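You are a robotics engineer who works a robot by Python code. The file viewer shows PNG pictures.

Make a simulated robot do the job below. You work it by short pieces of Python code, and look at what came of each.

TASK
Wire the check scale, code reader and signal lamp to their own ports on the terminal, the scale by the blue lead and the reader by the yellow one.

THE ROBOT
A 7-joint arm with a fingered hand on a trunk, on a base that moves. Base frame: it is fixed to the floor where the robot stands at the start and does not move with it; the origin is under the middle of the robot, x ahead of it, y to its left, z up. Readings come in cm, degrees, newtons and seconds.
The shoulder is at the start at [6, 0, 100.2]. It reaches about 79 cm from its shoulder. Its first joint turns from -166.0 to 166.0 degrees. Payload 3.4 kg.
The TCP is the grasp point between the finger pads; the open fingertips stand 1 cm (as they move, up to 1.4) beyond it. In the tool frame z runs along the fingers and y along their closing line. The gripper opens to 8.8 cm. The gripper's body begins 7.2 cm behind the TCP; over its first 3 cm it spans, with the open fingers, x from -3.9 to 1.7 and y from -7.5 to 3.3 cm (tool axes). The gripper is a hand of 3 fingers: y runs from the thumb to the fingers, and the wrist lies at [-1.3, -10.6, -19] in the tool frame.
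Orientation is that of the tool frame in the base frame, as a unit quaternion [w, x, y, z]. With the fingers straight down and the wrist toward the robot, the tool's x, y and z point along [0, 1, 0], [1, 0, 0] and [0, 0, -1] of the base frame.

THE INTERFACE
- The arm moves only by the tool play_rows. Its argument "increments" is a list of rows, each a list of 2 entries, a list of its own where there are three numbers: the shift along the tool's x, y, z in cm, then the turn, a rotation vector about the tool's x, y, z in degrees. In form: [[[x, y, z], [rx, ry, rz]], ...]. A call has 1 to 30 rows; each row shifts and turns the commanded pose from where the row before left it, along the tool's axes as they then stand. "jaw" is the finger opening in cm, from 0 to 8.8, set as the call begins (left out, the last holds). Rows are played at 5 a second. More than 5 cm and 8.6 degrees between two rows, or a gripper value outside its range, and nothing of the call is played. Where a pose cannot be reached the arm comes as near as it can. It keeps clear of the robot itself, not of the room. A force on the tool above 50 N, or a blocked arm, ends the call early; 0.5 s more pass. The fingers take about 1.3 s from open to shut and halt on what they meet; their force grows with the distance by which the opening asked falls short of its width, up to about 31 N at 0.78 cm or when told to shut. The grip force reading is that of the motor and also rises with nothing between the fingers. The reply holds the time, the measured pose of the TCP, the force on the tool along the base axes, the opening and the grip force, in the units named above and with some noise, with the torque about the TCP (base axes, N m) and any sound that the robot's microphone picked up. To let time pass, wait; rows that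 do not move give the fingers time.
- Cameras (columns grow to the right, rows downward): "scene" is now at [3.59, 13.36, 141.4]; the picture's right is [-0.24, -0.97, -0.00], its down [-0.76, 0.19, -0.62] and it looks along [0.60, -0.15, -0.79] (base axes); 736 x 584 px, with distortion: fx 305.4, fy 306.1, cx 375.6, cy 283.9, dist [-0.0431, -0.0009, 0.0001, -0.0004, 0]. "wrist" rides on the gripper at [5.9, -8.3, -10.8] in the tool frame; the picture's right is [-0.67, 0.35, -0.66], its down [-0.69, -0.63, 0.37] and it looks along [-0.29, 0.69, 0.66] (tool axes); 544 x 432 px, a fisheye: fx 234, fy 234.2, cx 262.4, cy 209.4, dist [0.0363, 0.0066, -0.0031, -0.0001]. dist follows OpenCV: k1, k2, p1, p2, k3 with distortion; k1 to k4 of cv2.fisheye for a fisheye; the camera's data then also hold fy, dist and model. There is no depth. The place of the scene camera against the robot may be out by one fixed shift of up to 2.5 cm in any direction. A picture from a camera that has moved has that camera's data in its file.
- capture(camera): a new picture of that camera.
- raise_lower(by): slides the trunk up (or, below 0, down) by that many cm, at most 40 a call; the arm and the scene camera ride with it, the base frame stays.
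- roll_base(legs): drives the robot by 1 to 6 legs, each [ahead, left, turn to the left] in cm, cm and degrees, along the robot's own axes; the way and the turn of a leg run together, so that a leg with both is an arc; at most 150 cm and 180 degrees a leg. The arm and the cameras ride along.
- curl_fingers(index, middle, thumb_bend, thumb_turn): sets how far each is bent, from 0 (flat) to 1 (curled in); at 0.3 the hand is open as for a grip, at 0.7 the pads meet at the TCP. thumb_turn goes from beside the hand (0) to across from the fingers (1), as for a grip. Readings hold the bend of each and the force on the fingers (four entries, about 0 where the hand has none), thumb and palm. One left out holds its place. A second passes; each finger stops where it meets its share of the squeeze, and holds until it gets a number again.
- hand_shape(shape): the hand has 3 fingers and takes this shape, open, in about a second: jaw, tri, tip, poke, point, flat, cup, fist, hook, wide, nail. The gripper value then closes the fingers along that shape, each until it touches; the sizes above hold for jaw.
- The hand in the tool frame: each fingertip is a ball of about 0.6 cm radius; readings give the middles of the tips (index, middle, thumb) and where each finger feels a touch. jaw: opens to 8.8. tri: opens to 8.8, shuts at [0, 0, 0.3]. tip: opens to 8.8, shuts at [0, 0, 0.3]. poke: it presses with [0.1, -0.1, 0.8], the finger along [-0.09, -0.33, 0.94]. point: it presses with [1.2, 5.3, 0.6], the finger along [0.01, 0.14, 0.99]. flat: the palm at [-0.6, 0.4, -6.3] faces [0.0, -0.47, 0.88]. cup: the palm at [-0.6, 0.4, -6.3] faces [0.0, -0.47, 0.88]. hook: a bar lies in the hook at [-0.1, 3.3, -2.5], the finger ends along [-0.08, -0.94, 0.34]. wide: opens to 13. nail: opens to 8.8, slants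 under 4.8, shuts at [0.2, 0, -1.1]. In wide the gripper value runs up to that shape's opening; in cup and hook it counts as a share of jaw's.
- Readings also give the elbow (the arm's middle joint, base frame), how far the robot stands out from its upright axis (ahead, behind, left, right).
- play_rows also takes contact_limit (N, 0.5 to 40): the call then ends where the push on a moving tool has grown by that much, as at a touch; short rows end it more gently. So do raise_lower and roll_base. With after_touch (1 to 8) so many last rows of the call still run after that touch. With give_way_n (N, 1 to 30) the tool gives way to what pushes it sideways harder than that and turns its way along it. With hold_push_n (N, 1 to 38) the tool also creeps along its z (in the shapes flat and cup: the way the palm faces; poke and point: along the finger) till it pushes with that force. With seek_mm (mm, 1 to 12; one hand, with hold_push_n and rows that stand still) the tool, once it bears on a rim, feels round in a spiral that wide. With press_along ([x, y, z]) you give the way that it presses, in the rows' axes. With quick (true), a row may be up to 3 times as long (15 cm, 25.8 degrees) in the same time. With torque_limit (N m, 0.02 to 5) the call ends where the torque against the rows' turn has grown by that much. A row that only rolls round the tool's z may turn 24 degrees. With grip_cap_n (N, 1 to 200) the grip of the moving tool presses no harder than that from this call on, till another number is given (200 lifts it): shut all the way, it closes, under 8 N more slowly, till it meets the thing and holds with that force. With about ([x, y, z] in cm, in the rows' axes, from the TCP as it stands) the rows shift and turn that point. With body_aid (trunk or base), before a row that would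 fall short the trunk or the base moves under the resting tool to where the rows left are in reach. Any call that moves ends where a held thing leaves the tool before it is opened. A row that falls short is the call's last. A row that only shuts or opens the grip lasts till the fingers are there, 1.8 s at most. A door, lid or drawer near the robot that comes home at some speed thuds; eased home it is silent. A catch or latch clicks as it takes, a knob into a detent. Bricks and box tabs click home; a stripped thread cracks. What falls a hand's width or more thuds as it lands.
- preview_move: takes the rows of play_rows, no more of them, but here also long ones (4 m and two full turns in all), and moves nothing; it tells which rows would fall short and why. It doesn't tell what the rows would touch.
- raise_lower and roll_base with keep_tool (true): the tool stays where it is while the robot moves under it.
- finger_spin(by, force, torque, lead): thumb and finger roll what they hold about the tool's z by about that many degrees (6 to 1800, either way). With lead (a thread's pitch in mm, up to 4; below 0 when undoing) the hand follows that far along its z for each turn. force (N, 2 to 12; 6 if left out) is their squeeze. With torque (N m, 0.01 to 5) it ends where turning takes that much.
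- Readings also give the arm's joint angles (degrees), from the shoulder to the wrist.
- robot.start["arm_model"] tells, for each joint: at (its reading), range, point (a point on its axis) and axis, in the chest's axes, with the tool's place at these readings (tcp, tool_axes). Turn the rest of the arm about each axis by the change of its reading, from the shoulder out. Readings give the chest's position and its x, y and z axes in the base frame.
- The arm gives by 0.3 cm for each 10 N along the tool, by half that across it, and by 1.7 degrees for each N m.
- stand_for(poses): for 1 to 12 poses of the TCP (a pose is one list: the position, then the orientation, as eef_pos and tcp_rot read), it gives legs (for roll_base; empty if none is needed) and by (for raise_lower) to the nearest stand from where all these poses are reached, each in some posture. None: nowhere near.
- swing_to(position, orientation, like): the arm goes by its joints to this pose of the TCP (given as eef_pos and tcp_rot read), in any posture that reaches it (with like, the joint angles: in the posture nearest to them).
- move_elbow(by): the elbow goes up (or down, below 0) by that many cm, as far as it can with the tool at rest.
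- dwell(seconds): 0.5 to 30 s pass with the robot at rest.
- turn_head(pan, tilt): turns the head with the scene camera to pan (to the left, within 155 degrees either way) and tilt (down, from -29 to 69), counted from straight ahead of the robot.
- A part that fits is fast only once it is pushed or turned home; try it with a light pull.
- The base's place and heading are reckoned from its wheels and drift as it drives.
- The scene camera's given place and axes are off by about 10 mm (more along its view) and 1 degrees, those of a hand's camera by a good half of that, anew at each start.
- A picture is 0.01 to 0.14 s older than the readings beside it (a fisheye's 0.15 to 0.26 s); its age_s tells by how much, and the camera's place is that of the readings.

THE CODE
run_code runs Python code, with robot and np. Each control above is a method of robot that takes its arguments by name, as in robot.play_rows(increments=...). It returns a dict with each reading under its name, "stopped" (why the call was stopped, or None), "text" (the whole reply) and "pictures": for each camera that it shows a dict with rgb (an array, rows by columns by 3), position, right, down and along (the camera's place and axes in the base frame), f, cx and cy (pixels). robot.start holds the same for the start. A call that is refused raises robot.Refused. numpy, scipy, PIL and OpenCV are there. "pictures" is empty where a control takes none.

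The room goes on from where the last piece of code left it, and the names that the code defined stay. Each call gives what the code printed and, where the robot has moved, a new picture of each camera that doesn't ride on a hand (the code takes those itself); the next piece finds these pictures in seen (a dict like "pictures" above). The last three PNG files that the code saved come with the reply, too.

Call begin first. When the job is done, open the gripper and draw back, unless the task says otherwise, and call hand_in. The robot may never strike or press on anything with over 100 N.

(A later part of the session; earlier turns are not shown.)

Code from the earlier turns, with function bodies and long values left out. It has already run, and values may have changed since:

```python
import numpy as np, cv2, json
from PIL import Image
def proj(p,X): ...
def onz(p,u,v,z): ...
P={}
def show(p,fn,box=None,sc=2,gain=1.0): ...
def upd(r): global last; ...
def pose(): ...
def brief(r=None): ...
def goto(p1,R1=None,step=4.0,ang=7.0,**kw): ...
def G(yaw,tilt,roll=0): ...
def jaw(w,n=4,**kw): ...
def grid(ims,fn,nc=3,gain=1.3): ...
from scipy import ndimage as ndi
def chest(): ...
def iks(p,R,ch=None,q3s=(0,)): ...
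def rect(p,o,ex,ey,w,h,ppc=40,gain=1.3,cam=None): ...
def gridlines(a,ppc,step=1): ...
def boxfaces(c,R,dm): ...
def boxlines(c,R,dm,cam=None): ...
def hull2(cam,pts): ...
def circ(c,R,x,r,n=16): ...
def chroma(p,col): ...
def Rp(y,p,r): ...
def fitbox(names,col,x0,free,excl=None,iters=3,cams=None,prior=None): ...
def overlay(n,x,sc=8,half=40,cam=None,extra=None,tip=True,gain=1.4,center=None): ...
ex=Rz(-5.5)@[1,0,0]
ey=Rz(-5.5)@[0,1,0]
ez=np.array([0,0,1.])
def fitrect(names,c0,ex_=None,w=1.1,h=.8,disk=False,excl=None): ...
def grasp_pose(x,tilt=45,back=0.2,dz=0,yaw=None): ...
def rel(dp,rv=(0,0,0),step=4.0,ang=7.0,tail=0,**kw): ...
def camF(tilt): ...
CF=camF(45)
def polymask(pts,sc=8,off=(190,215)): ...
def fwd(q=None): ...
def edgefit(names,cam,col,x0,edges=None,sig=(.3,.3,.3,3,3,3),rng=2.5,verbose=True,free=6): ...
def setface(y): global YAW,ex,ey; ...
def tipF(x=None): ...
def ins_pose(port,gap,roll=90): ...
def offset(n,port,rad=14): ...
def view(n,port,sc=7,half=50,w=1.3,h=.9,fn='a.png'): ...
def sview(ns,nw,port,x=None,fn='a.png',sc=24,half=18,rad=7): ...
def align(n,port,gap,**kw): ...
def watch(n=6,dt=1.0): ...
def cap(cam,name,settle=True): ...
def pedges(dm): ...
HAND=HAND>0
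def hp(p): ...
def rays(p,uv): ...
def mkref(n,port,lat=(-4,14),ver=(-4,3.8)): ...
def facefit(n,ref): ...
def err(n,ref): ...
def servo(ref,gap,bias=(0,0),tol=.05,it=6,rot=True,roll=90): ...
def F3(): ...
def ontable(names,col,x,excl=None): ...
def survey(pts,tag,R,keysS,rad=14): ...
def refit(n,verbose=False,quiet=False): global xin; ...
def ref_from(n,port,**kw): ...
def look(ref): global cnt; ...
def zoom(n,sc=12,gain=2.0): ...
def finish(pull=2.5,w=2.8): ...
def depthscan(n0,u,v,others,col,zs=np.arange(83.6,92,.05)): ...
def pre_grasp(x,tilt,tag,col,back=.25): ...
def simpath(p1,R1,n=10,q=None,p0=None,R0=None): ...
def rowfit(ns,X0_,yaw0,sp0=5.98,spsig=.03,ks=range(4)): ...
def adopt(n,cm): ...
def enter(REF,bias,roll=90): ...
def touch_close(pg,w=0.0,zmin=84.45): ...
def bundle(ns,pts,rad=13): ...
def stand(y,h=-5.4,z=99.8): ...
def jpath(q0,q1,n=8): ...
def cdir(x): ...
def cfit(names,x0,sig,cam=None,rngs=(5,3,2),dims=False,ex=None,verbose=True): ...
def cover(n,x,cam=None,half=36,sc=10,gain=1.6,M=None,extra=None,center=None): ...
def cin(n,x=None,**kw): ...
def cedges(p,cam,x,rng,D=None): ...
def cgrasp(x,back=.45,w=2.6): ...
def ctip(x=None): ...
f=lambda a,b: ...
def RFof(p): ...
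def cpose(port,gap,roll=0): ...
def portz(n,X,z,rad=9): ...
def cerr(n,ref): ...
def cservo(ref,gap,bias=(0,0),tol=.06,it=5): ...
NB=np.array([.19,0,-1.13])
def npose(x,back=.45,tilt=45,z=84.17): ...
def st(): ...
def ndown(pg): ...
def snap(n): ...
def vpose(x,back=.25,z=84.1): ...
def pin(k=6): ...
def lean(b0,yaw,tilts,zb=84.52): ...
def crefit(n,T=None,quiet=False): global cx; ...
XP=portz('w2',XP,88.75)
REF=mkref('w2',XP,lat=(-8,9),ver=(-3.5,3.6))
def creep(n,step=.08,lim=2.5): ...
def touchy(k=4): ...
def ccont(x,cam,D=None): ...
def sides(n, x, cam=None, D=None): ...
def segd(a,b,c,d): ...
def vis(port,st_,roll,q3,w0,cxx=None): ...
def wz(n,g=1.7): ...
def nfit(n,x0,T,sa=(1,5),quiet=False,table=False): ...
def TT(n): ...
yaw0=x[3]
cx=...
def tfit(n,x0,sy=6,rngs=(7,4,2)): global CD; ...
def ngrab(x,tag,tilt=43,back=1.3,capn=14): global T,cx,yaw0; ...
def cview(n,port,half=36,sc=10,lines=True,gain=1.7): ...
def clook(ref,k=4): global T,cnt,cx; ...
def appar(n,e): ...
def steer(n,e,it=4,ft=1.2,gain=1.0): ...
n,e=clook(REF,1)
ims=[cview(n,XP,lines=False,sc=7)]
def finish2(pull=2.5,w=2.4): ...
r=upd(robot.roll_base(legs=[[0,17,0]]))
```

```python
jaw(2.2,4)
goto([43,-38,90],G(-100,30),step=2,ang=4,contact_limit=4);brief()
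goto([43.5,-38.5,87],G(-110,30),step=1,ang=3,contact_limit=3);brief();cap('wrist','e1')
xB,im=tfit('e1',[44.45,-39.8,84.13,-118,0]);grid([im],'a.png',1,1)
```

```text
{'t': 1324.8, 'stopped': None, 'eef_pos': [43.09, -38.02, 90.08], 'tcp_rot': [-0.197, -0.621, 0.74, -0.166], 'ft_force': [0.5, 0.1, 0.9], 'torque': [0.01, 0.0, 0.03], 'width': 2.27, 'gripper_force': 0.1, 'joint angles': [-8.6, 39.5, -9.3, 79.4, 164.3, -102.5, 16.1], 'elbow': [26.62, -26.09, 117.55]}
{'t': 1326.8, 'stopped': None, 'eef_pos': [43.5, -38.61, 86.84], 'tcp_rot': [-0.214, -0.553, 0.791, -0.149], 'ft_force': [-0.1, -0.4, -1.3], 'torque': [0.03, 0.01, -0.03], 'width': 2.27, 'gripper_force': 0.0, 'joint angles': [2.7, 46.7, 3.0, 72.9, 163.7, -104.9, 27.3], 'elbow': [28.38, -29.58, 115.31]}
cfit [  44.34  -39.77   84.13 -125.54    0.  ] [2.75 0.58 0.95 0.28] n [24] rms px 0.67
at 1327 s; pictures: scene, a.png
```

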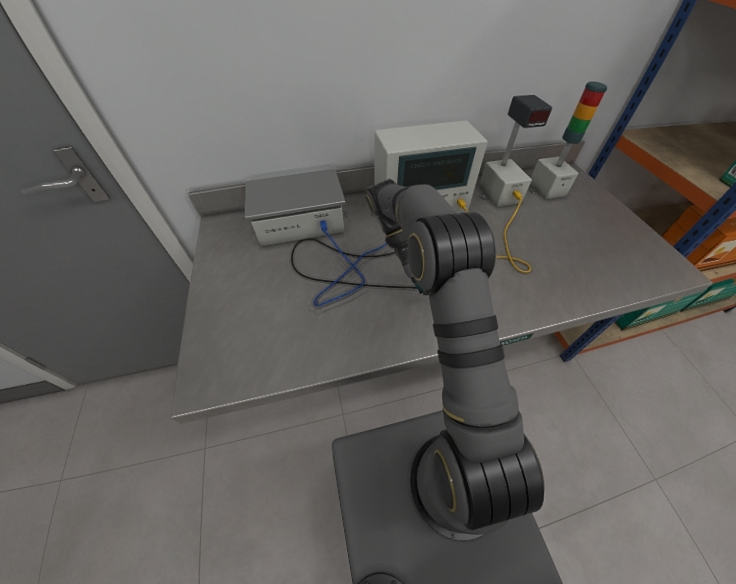

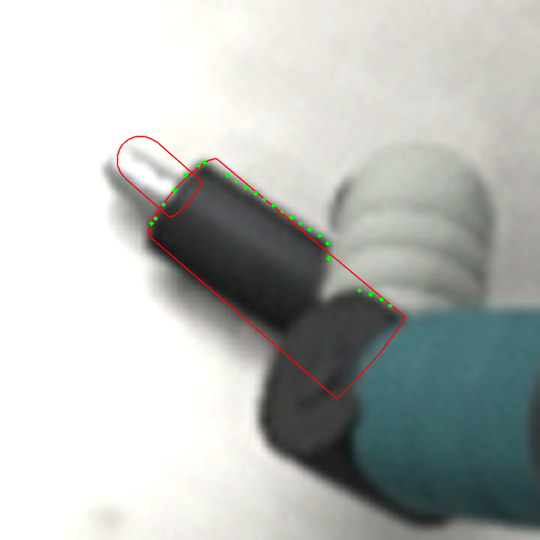

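```python
xB=np.array([44.25,-39.76,84.13,-118,0]);c=np.r_[xB[:2]-cdir(xB)[:2]*1.0,84.17];Rg=G(-113,28);pg=c-Rg@NB
goto(pg+[0,0,1.5],Rg,step=.6,ang=3,contact_limit=2);cap('wrist','e2');x2,im=tfit('e2',xB,sy=2,rngs=(3,2))
c=np.r_[x2[:2]-cdir(x2)[:2]*1.0,84.17];pg=c-Rg@NB;ndown(pg);cap('wrist','e3')
jaw(0,10,grip_cap_n=6);jaw(0,5,grip_cap_n=16);st()
rel([0,0,1.0],step=.25);T=pin(4);cap('wrist','e4');grid([cv2.resize(im,(550,500)),wz('e3',1.2),wz('e4',1.2)],'b.png',3,1)
```

```text
cfit [  44.2   -39.76   84.13 -117.58    0.  ] [2.75 0.58 0.95 0.28] n [27] rms px 0.17
[ 44.56 -39.17  83.41] F None ff [0.0, 0.0, 0.1, 0.0, 0.0, 0.0] tips [0.11, 1.74, -1.03] [0.15, -1.73, -1.16] touch None w 2.27 0.0
[ 44.45 -39.09  83.17] F [-0.3, -0.77, 3.02] ff [2.1, 0.2, 0.0, 0.0, 1.0, 0.0] tips [0.17, 1.71, -1.01] [0.16, -1.79, -1.27] touch [[-0.17, 1.32, -0.45], None, [-0.21, -1.97, -0.49]] w 2.27 0.1
[ 44.47 -39.13  83.06] F [0.15, 0.01, 0.95] ff [5.8, 0.1, 0.0, 0.0, 5.9, 0.1] tips [0.39, 0.84, -1.13] [0.3, -1.2, -1.19] touch [[0.27, 0.57, -0.9], None, [0.23, -0.8, -1.13]] w 0.76 7.0
t 1340.6 touch [[0.28, 0.38, -1.0], [0.17, -0.82, -1.07]] balls [ 0.36  0.78 -0.99] [ 0.3  -1.2  -1.19] sep 1.98 ff 5.6
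at 1341 s; pictures: scene, b.png
```

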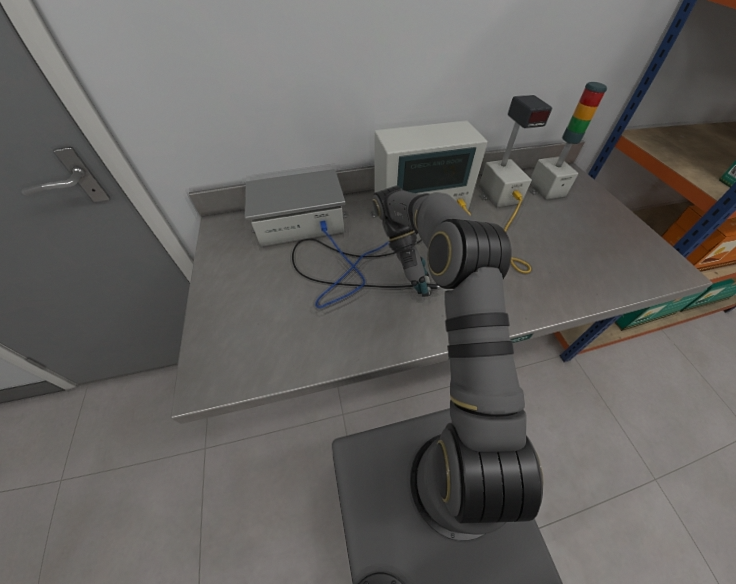

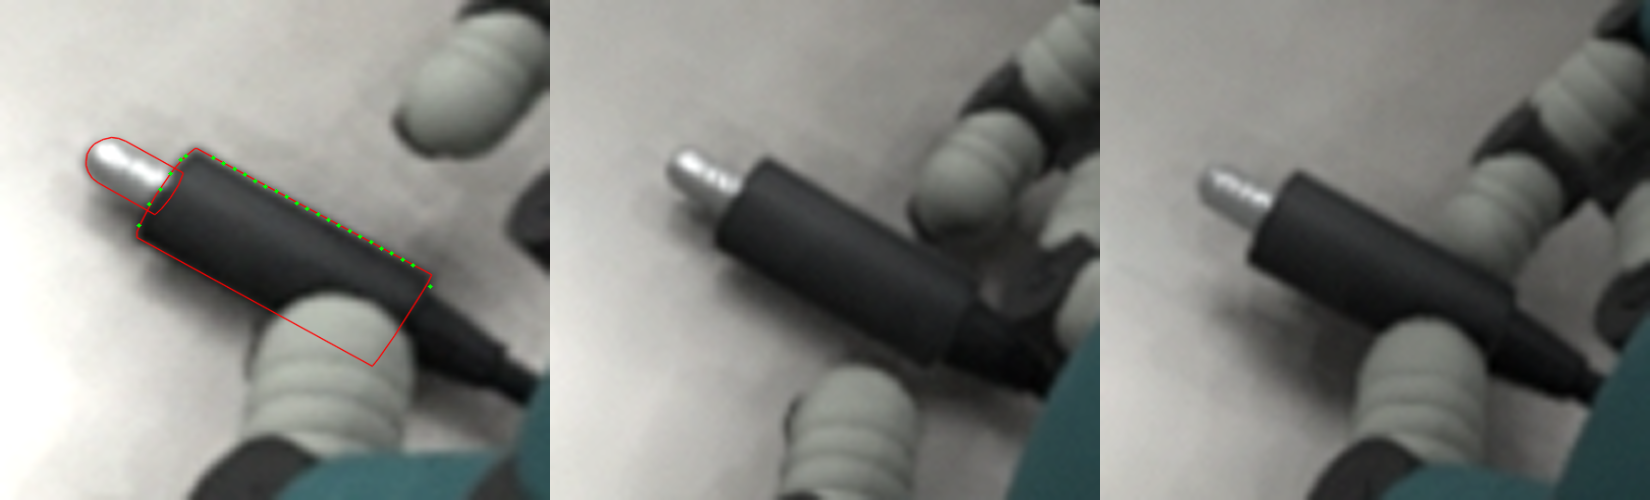

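```python
cap('scene','e5',False);p=P['e5']
for uv in[(523,272),(531,268),(510,258),(480,255),(505,240)]: print(uv,onz(p,*uv,84).round(0))
r=goto([38,-52,85.5],G(-95,28),step=1,ang=3,contact_limit=2.5);st();cap('scene','e6',False)
r=upd(robot.roll_base(legs=[[0,-12,0]],contact_limit=2.5)); print(r['stopped'],r['robot x, y, heading']);st();cap('scene','e7',False)
grid([cv2.resize(P[n]['rgb'][170:340,200:560],None,fx=4,fy=4,interpolation=cv2.INTER_CUBIC) for n in('e6','e7')],'a.png',1,1.3)
```

```text
(523, 272) [ 40. -64.  84.]
(531, 268) [ 40. -67.  84.]
(510, 258) [ 45. -64.  84.]
(480, 255) [ 48. -57.  84.]
(505, 240) [ 51. -66.  84.]
[ 37.88 -52.09  85.52] F None ff [5.5, 0.0, 0.1, 0.1, 5.4, 0.1] tips [0.36, 0.78, -0.99] [0.3, -1.2, -1.19] touch [[0.25, 0.41, -0.95], None, [0.26, -0.77, -1.07]] w 0.73 7.6
None [0.16, -37.59, -5.2]
[ 36.8  -63.94  85.49] F None ff [6.3, 0.0, 0.0, 0.1, 6.3, 0.1] tips [0.3, 0.77, -1.11] [0.3, -1.2, -1.19] touch [[0.33, 0.47, -0.99], None, [0.21, -0.78, -1.12]] w 0.71 7.1
at 1351 s; pictures: scene, a.png
```

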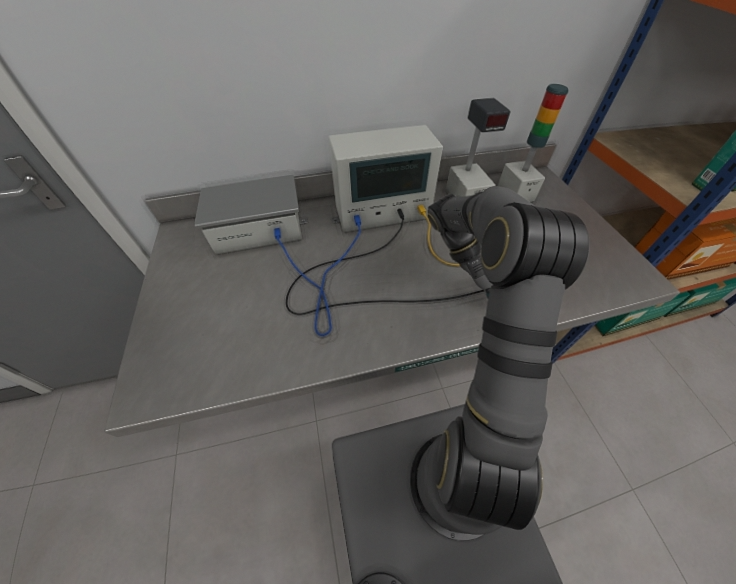

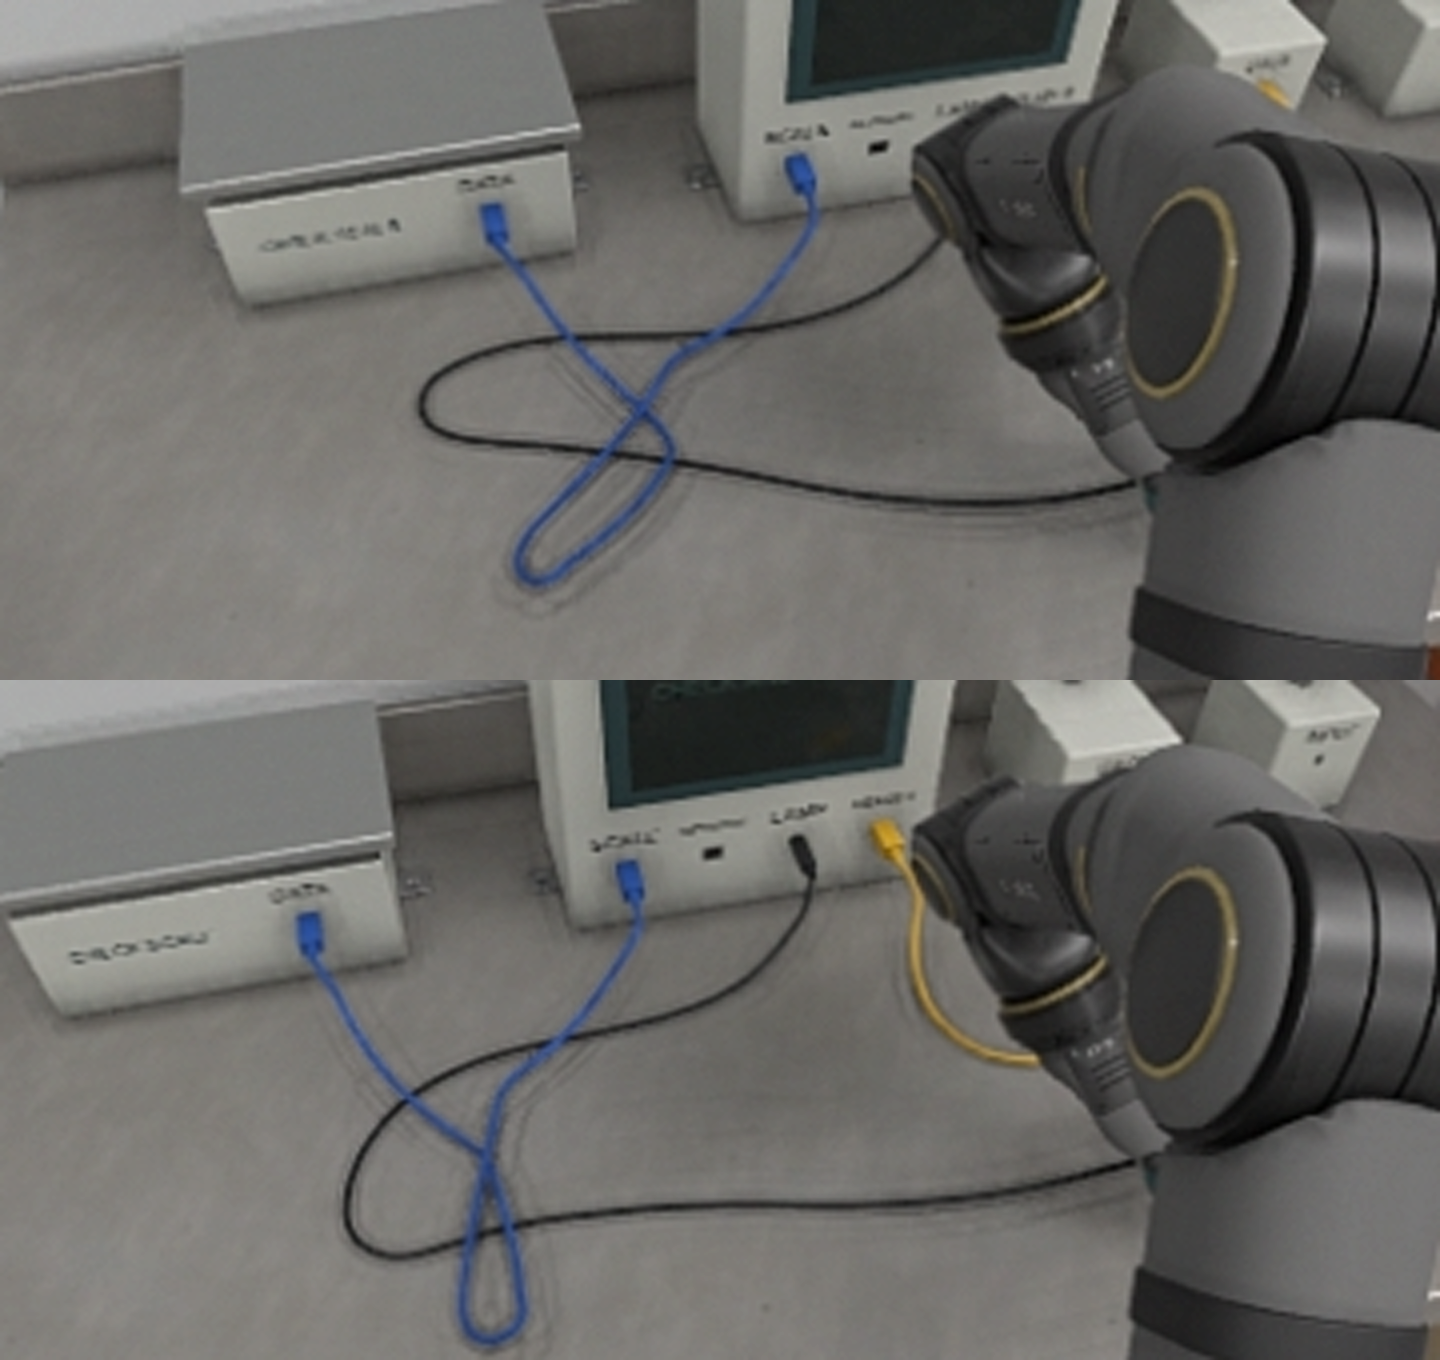

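```python
r=goto([37,-64,87.5],G(-80,28),step=1,ang=3,contact_limit=2.5)
r=upd(robot.roll_base(legs=[[0,-13,0]],contact_limit=2.5)); print(r['stopped'],r['robot x, y, heading']);st();cap('scene','e8',False)
if not r['stopped']:
    r=upd(robot.roll_base(legs=[[0,-10,0]],contact_limit=2.5)); print(r['stopped'],r['robot x, y, heading']);st();cap('scene','e9',False)
grid([cv2.resize(P[n]['rgb'][180:380,130:490],None,fx=4,fy=4,interpolation=cv2.INTER_CUBIC) for n in('e8','e9')],'b.png',1,1.3)
```

```text
None [-0.71, -50.91, -5.7]
[ 35.84 -76.64  87.55] F None ff [6.2, 0.0, 0.0, 0.0, 6.2, 0.1] tips [0.3, 0.77, -1.11] [0.3, -1.2, -1.19] touch [[0.31, 0.37, -1.03], None, [0.2, -0.84, -1.06]] w 0.7 7.4
None [-1.67, -60.65, -5.4]
[ 34.97 -86.33  87.52] F None ff [6.2, 0.1, 0.0, 0.0, 6.2, 0.0] tips [0.3, 0.77, -1.11] [0.3, -1.2, -1.19] touch [[0.37, 0.4, -0.94], None, [0.25, -0.83, -1.1]] w 0.7 7.1
at 1358 s; pictures: scene, b.png
```

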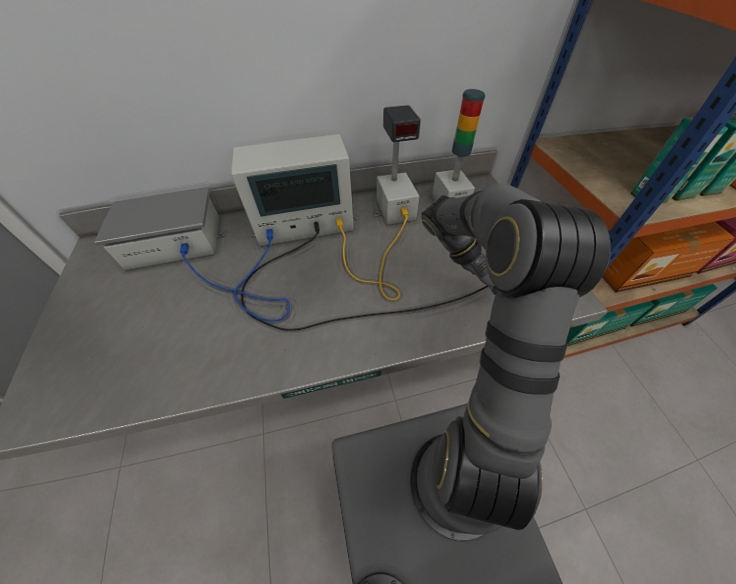

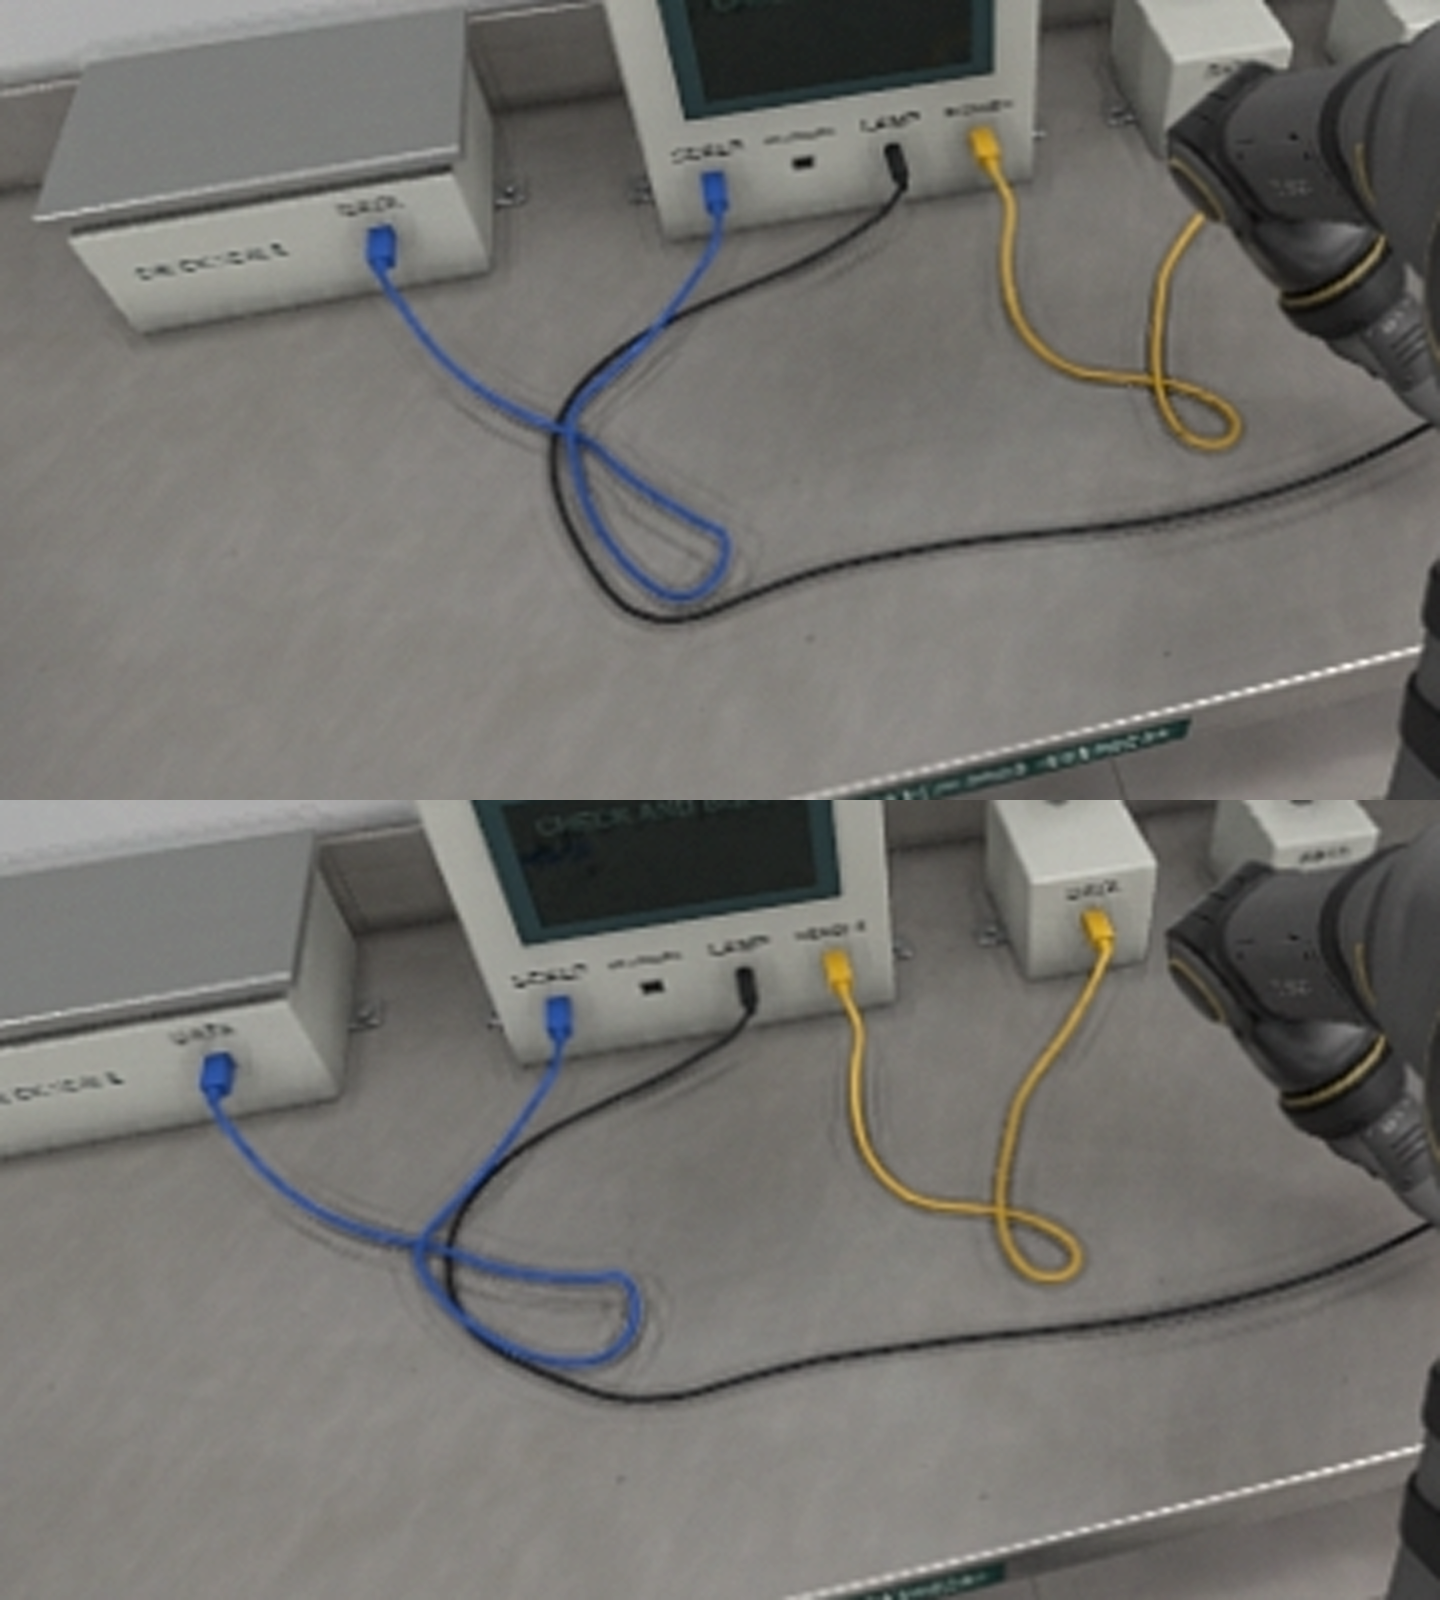

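```python
r=goto([41,-90,87.5],G(-60,28),step=1,ang=3,contact_limit=2.5);brief()
r=upd(robot.roll_base(legs=[[0,-20,0]],keep_tool=True,contact_limit=4)); print(r['stopped'],r['robot x, y, heading']);st();brief()
q=simpath(np.array([52,-92.3,86.]),G(-5,26),5)
```

```text
{'t': 1361.6, 'stopped': None, 'eef_pos': [41.0, -90.1, 87.29], 'tcp_rot': [0.123, 0.841, -0.484, 0.209], 'ft_force': [-0.9, -0.2, 0.7], 'torque': [0.01, 0.04, -0.02], 'width': 0.7, 'gripper_force': 7.0, 'joint angles': [28.4, 34.0, 17.5, 94.8, 122.8, -75.0, -11.4], 'elbow': [18.85, -69.98, 119.49]}
None [-4.02, -80.51, -5.4]
[ 40.97 -90.14  87.28] F None ff [6.2, 0.0, 0.0, 0.0, 5.9, 0.0] tips [0.3, 0.77, -1.11] [0.3, -1.2, -1.19] touch [[0.24, 0.4, -1.01], None, [0.2, -0.84, -1.21]] w 0.68 7.6
{'t': 1366.2, 'stopped': None, 'eef_pos': [40.97, -90.14, 87.28], 'tcp_rot': [0.125, 0.84, -0.485, 0.208], 'ft_force': [-0.4, 0.0, -0.5], 'torque': [-0.03, 0.0, -0.03], 'width': 0.68, 'gripper_force': 7.6, 'joint angles': [8.9, 34.8, 26.5, 96.0, 132.7, -90.3, 8.2], 'elbow': [19.0, -84.04, 119.29]}
[  8.9  34.6  26.5  97.4 126.7 -85.    1.4] 0.0 dir [ 0.62 -0.72 -0.3 ] wrist [ 45. -76. 103.] cam [ 49. -86.  99.]
[  9.7  33.8  26.5  99.1 121.  -78.7  -5.6] 0.0 dir [ 0.75 -0.59 -0.31] wrist [ 44. -76. 103.] cam [ 50. -85.  99.]
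[ 11.3  33.   26.5 100.8 115.5 -71.5 -12.4] 0.0 dir [ 0.84 -0.43 -0.31] wrist [ 44. -78. 103.] cam [ 52. -85.  98.]
[ 13.5  32.4  26.5 101.9 110.2 -63.5 -19.3] 0.0 dir [ 0.91 -0.26 -0.32] wrist [ 44. -79. 103.] cam [ 53. -85.  98.]
[ 16.2  32.5  26.5 102.3 105.3 -54.8 -26.5] 0.0 dir [ 0.94 -0.08 -0.33] wrist [ 43. -81. 102.] cam [ 53. -85.  98.]
at 1366 s; pictures: scene
```

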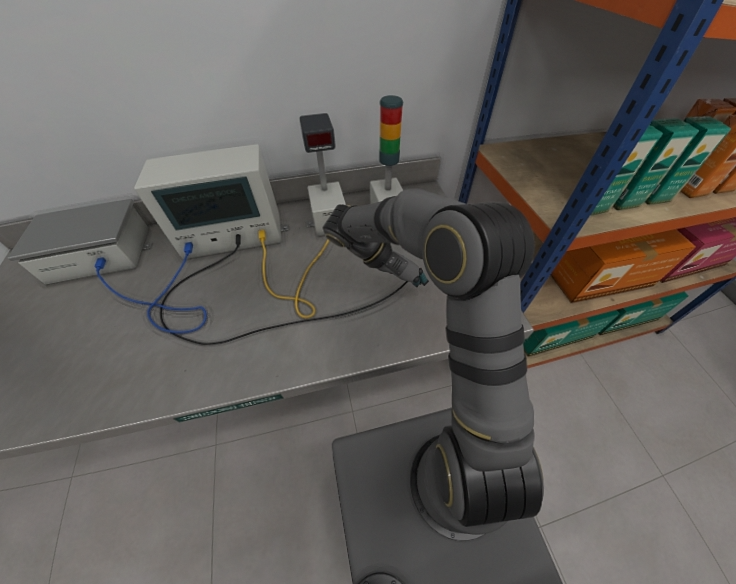

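```python
r=goto([52,-94,87.5],G(-8,26),step=1,ang=3,contact_limit=2.5);brief()
R1=G(-8,25);goto(np.array([51.5,-92.5,84.9])-R1@NB,R1,step=.5,contact_limit=2.5)
goto(np.array([51.5,-92.5,84.25])-R1@NB,R1,step=.1,contact_limit=1.5);st()
jaw(2.0,6,grip_cap_n=6);rel([0,0,1.8],step=.4)
R1=G(-7,43);goto(np.array([50.0,-92.0,87])-R1@NB,R1,step=.6,ang=3,contact_limit=2.5);brief();cap('wrist','f0')
x2,im0=tfit('f0',[52.5,-92.6,84.13,-6,0],sy=10);grid([im0],'a.png',1,1);show(P['f0'],'b.png',None,2,1.3)
```

```text
{'t': 1371.4, 'stopped': None, 'eef_pos': [51.99, -93.93, 87.67], 'tcp_rot': [0.016, 0.972, -0.068, 0.226], 'ft_force': [0.3, -0.4, 0.6], 'torque': [0.01, 0.0, -0.03], 'width': 0.68, 'gripper_force': 7.1, 'joint angles': [18.1, 31.5, 27.2, 100.1, 107.9, -57.1, -29.0], 'elbow': [17.76, -86.07, 120.33]}
[ 51.68 -92.45  83.21] F None ff [6.0, 0.0, 0.0, 0.0, 6.1, 0.1] tips [0.32, 0.74, -1.08] [0.3, -1.2, -1.19] touch [[0.31, 0.42, -1.11], None, [0.25, -0.7, -1.11]] w 0.68 7.2
{'t': 1380.9, 'stopped': None, 'eef_pos': [50.61, -91.91, 86.15], 'tcp_rot': [0.023, 0.928, -0.057, 0.368], 'ft_force': [0.5, -0.5, 0.4], 'torque': [-0.03, 0.02, 0.02], 'width': 2.02, 'gripper_force': 0.1, 'joint angles': [12.5, 27.5, 22.3, 117.1, 84.0, -50.8, 8.8], 'elbow': [16.71, -84.53, 121.02]}
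cfit [ 52.52 -93.21  84.13 -17.11   0.  ] [2.75 0.58 0.95 0.28] n [21] rms px 0.06
at 1381 s; pictures: scene, a.png, b.png
```

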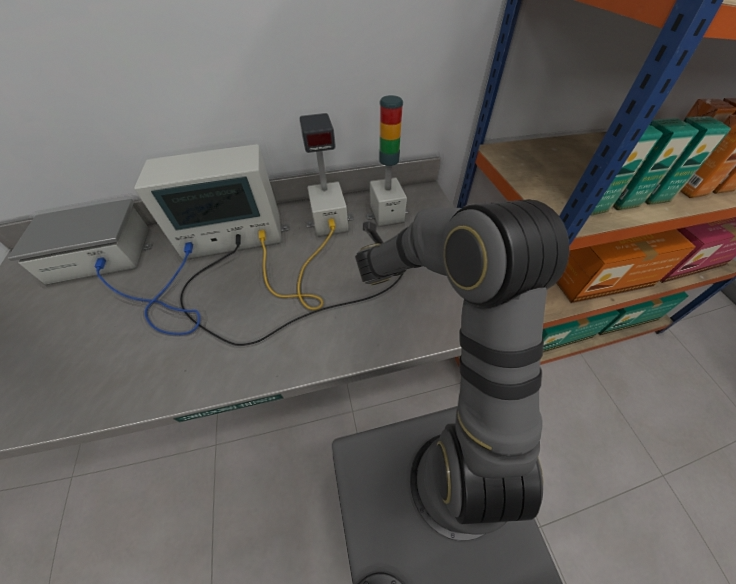

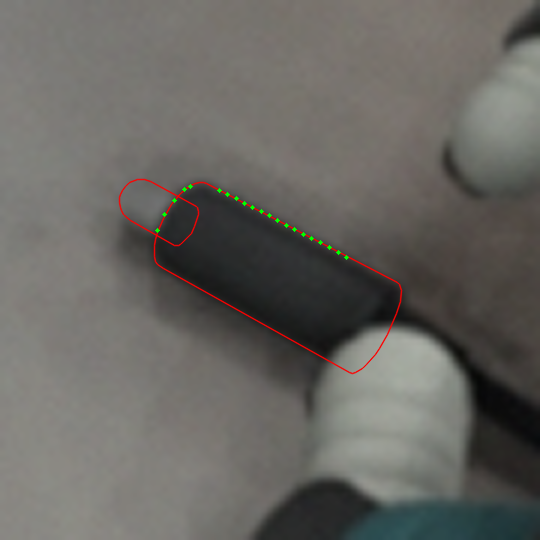

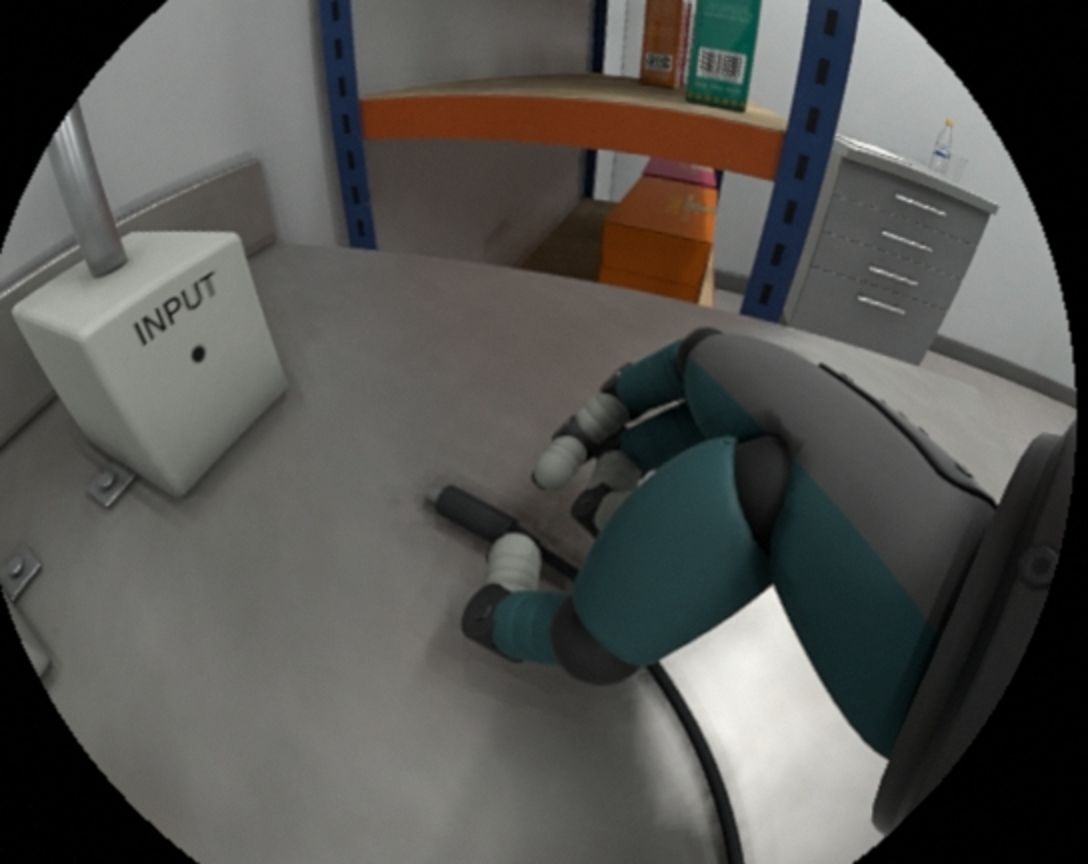

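```python
rel([0,0,2],step=1);R0=G(-7,36)
p=P['f0'];X0=onz(p,198/2,353/2,88.75);print(X0)
o3=survey([[55,-88.5,88],[57,-97.5,90],[57.5,-92.5,92.5],[59,-92.7,87.3]],'h',R0,{'in':X0},rad=12);brief()
p=P['h3'];Image.fromarray(gridlines(rect(P['h0'],o3['in'],-ey,-ez,14,14,50),50)).save('b.png')
```

```text
[ 64.3006686  -93.98481643  88.75      ]
   in h0 [-1.7  0.4] 27
   in h1 [-1.9 -0.6] 45
   in h2 [-1.6 -1.1] 20
   in h3 [-2.1  0.3] 37
in [ 64.5  -94.03  88.64] [0.01, 0.03, 0.06, 0.03]
{'t': 1396.8, 'stopped': None, 'eef_pos': [58.84, -92.66, 87.32], 'tcp_rot': [0.022, 0.949, -0.059, 0.308], 'ft_force': [-0.1, 0.1, -0.4], 'torque': [0.01, 0.01, 0.0], 'width': 2.02, 'gripper_force': 0.1, 'joint angles': [11.0, 41.6, 23.2, 87.5, 99.6, -55.5, -20.2], 'elbow': [21.29, -85.18, 117.36]}
at 1397 s; pictures: scene, a.png, b.png
```

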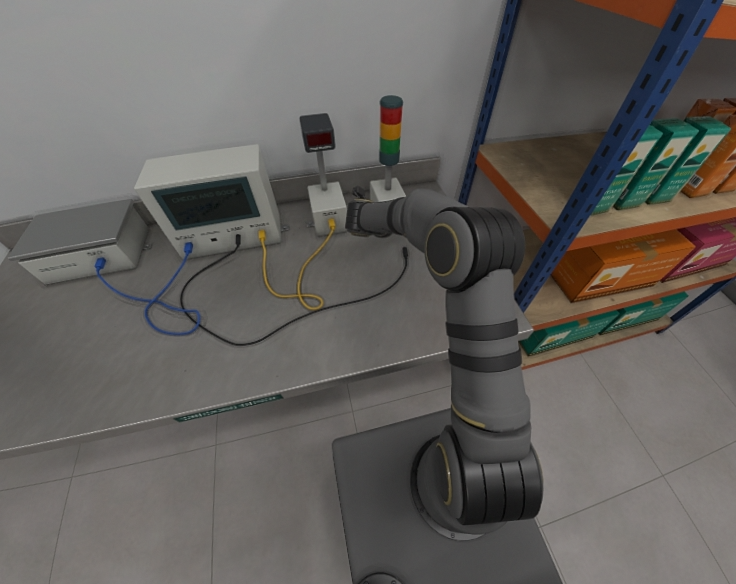

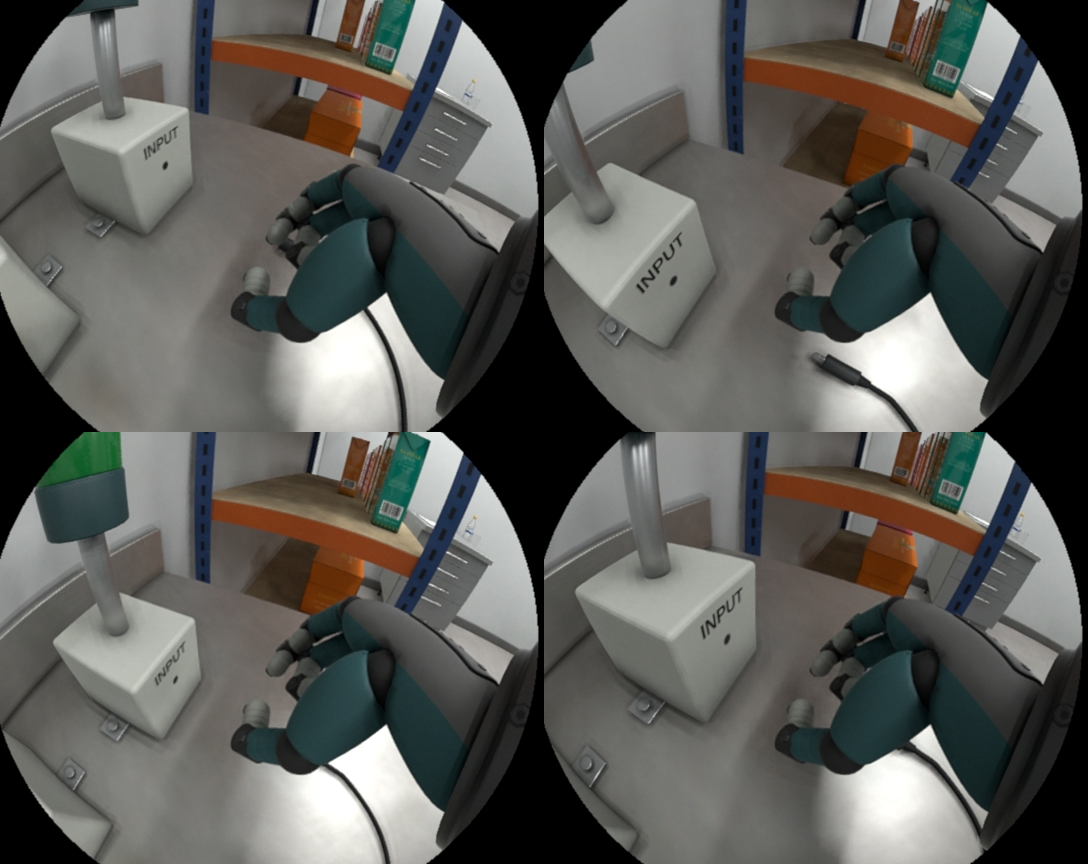

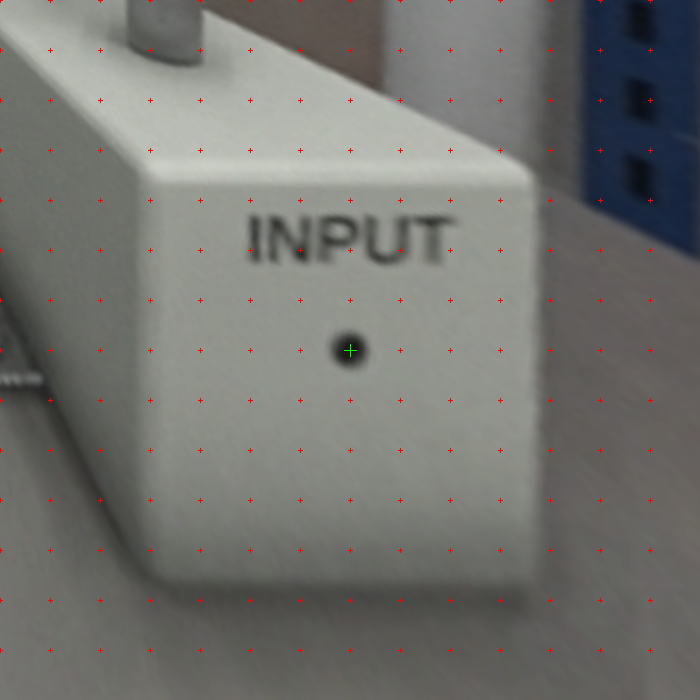

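```python
def ngrab(x,tag,tilt=43,back=1.3,capn=14):
    global cx,yaw0,T
    pg,Rg=npose(x,back=back,tilt=tilt)
    goto(pg+[0,0,1.4],Rg,step=.5,ang=3,contact_limit=2);ndown(pg);cap('wrist',tag+'a');im=[wz(tag+'a')]
    print('ball behind centre',((x[:3]-(pose()[0]+pose()[1]@NB))@cdir(x)).round(2))
    jaw(0,10,grip_cap_n=6);jaw(0,5,grip_cap_n=capn);st();cap('wrist',tag+'b');im.append(wz(tag+'b'))
    RF=RFof(P[tag+'b']);pit=np.degrees(np.arcsin(-RF[2,0]));T=np.array([[0.21,0.5,-1.0],[0.21,-0.74,-1.07]])
    g=np.array([-.7,.35,1.28])+1.45*cdir([0,0,0,2,pit])
    xa=nfit(tag+'a',np.r_[g,0,pit],T,sa=(20,.05),table=True)
    x1=nfit(tag+'b',np.r_[g,2,pit],T,sa=(20,.05),table=True);yaw0=x1[3]
    rel([0,0,.9],step=.25);upd(robot.dwell(seconds=2));T=pin(6);cap('wrist',tag+'c');im.append(wz(tag+'c'))
    cx=nfit(tag+'c',x1,T,sa=(.5,5));return im
pg,Rg=npose(x2,back=1.3,tilt=35)
goto([54,-93,87.5],Rg,step=1.2,ang=3,contact_limit=3);goto(pg+[0,0,2.2],Rg,step=.8,contact_limit=2.5);cap('wrist','f1');x3,im0=tfit('f1',x2,sy=3,rngs=(4,2))
im=ngrab((x2+x3)/2,'f2',tilt=35);grid([cv2.resize(im0,(550,500))]+im,'a.png',2,1)
```

```text
cfit [ 52.48 -93.29  84.13 -17.71   0.  ] [2.75 0.58 0.95 0.28] n [13] rms px 0.08
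[ 51.78 -93.09  83.45] F None ff [0.1, 0.1, 0.1, 0.0, 0.0, 0.0] tips [0.2, 1.59, -0.94] [0.15, -1.74, -1.25] touch None w 2.02 0.1
[ 51.67 -93.05  83.15] F [-0.55, -0.55, 3.51] ff [3.0, 0.0, 0.1, 0.0, 0.9, 0.0] tips [0.24, 1.57, -0.99] [0.15, -1.74, -1.25] touch [[-0.21, 1.36, -0.47], None, [-0.18, -1.93, -0.5]] w 1.95 0.0
ball behind centre 1.36
[ 51.7  -92.87  83.14] F [-0.28, 0.62, 2.83] ff [12.7, 0.0, 0.0, 0.0, 15.3, 0.0] tips [0.58, 0.71, -1.01] [0.18, -1.2, -1.21] touch [[0.6, 0.37, -0.73], None, [0.4, -0.92, -0.69]] w 0.57 13.8
f2a nfit [ 0.57  0.27  1.52 -3.21 10.07] tip [2.79 0.14 1.91] axis-touch z 0.04 behind 1.3 n 17 rms 0.2
f2b nfit [ 0.72  0.51  1.5   7.05 10.07] tip [2.92 0.79 1.9 ] axis-touch z 0.0 behind 1.45 n 16 rms 0.25
t 1416.9 touch [[0.29, 0.41, -0.99], [0.2, -0.89, -1.1]] balls [ 0.35  0.78 -0.93] [ 0.38 -1.35 -1.08] sep 2.13 ff 6.5
f2c nfit [ 0.57  0.61  1.67  6.88 19.7 ] tip [2.67 0.86 2.43] axis-touch z -0.06 behind 1.31 n 20 rms 0.8
at 1417 s; pictures: scene, a.png
```

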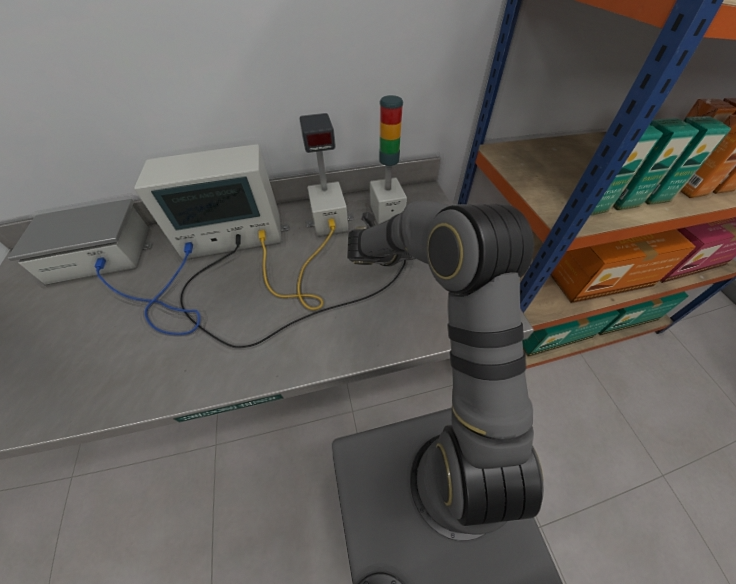

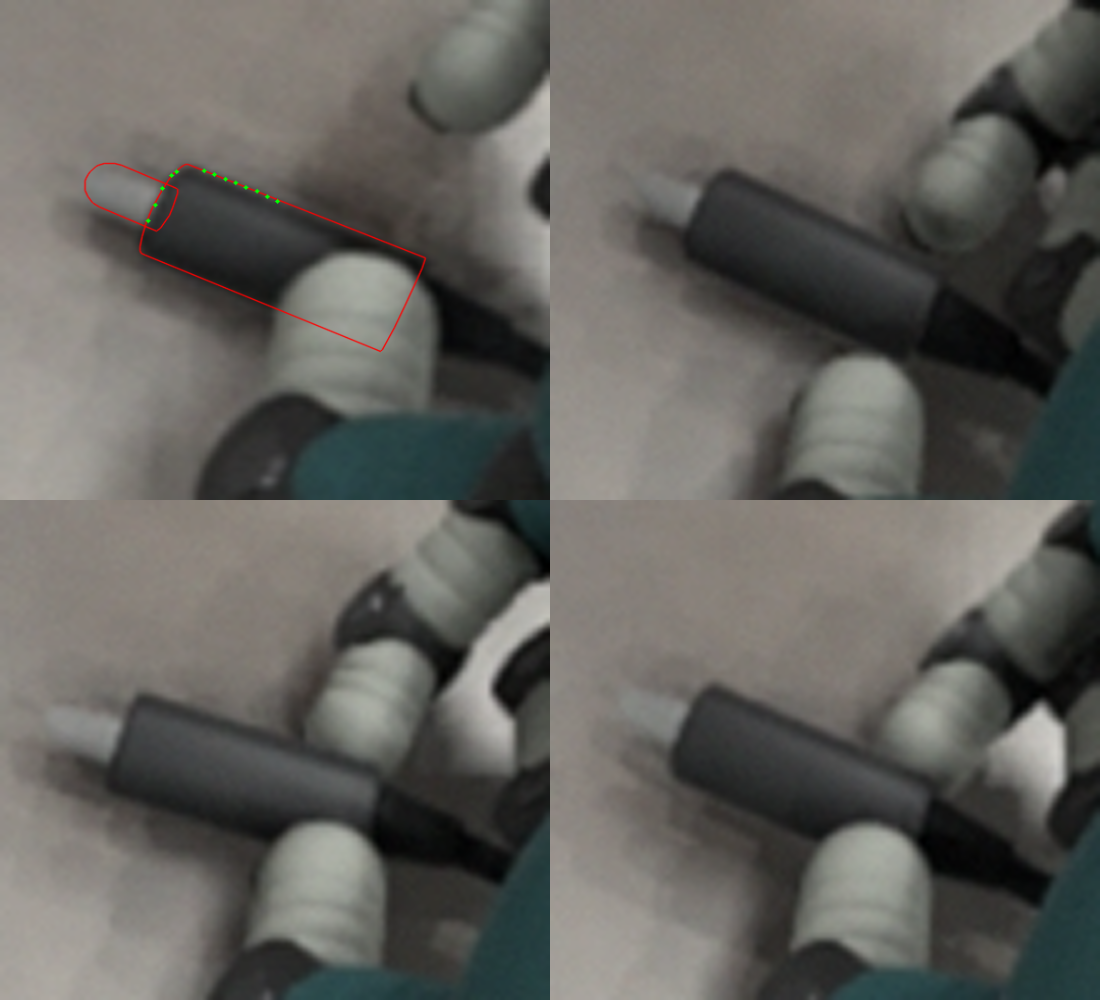

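```python
cx=nfit('f2c',[.6,.45,1.55,2,10],T,sa=(1.5,1.5));cx=nfit('f2c',np.r_[cx[:3],2,10],T,sa=(1.5,1.5));yaw0=cx[3]
XP=o3['in'].copy()
rel([0,0,2.5],step=.8,contact_limit=3)
pi_,Ri=cpose(XP,4);goto(pi_,Ri,step=1.2,ang=3,contact_limit=3);cap('wrist','i0')
pi_,Ri=cpose(XP,1.8);goto(pi_,Ri,step=.8,ang=3,contact_limit=3);brief();T=pin(6);cap('wrist','i1')
cx=nfit('i1',np.r_[cx[:3],yaw0,cx[4]],T,sa=(1,2));yaw0=cx[3]
XP=portz('i1',XP,88.68);print(XP)
def mkref2(n,port,lat,ver,ex_px):
    p=hp(P[n]);V,U=np.mgrid[20:420,60:330];uv=np.c_[U.ravel(),V.ravel()];d=rays(p,uv);t=((port-p['position'])@ex)/(d@ex);Xw=p['position']+d*t[:,None];l=(Xw-port)@ey;z=(Xw-port)[:,2]
    act=ndi.maximum_filter(np.abs(p['hp']),5)>0.06
    k=(t>0)&(l>lat[0])&(l<lat[1])&(z>ver[0])&(z<ver[1])&~ex_px[uv[:,1],uv[:,0]]&act[uv[:,1],uv[:,0]]
    print('ref px',k.sum());return dict(X=Xw[k],hp=p['hp'][uv[k,1],uv[k,0]],hp2=p['hp2'][uv[k,1],uv[k,0]],port=port.copy())
HAND0=HAND.copy();m=np.zeros(HAND.shape,np.uint8);a_=cdir(cx);A,B=proj(CF,np.array([cx[:3]-a_*2.5,ctip()]));cv2.line(m,tuple(map(int,A)),tuple(map(int,B)),1,30);HAND=HAND0|(m>0)
REF=mkref2('i1',XP,(-3.3,3.3),(-3.5,3.0),ndi.binary_dilation(HAND,iterations=2));e=cerr('i1',REF)
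def cview(n,port,half=40,sc=9,lines=True,gain=1.7):
    p=P[n];RF=RFof(p);ph=np.linspace(0,6.283,30)[:,None];cir=port+.325*(np.cos(ph)*ey+np.sin(ph)*ez);cir=(cir-p['tcp'])@RF;cen=np.array([2.2,.45,1.8])
    if lines: return cover(n,cx,cam=CF,half=half,sc=sc,gain=gain,extra=[cir],center=cen,M=cfit.M[0][1])
    u,v=proj(CF,cen)[0].astype(int)
    return cv2.resize(np.clip(p['rgb'].astype(float)*gain,0,255).astype(np.uint8)[v-half:v+half,u-half:u+half],None,fx=sc,fy=sc,interpolation=cv2.INTER_CUBIC)
grid([cview('i1',XP,half=55,sc=7),cview('i1',XP,half=55,sc=7,lines=False)],'b.png',2,1)
```

```text
f2c nfit [ 0.63  0.46  1.47  0.2  10.84] tip [2.84 0.47 1.9 ] axis-touch z -0.06 behind 1.32 n 21 rms 0.2
f2c nfit [ 0.63  0.46  1.47  0.17 10.84] tip [2.84 0.47 1.9 ] axis-touch z -0.06 behind 1.32 n 21 rms 0.2
{'t': 1423.5, 'stopped': None, 'eef_pos': [59.53, -94.22, 87.22], 'tcp_rot': [0.014, 0.955, -0.043, 0.295], 'ft_force': [-0.9, -0.1, -0.4], 'torque': [0.0, -0.02, -0.01], 'width': 0.58, 'gripper_force': 6.4, 'joint angles': [12.8, 42.5, 22.9, 85.2, 100.7, -53.0, -25.8], 'elbow': [21.44, -86.19, 116.88]}
t 1425.2 touch [[0.32, 0.39, -1.01], [0.18, -0.92, -1.11]] balls [ 0.35  0.78 -0.93] [ 0.38 -1.35 -1.08] sep 2.13 ff 6.4
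i1 nfit [ 0.62  0.47  1.49 -0.43 11.74] tip [2.82 0.46 1.95] axis-touch z -0.07 behind 1.31 n 29 rms 0.17
[ 64.49491778 -94.08618847  88.68      ]
ref px 1769
i1 cam corr [0. 0. 0. 0. 0. 0.] rms 0.0 | port-tip [1.71 0.13 0.04] | plug yaw,pitch [-0.5  1.1]
at 1426 s; pictures: scene, b.png
```

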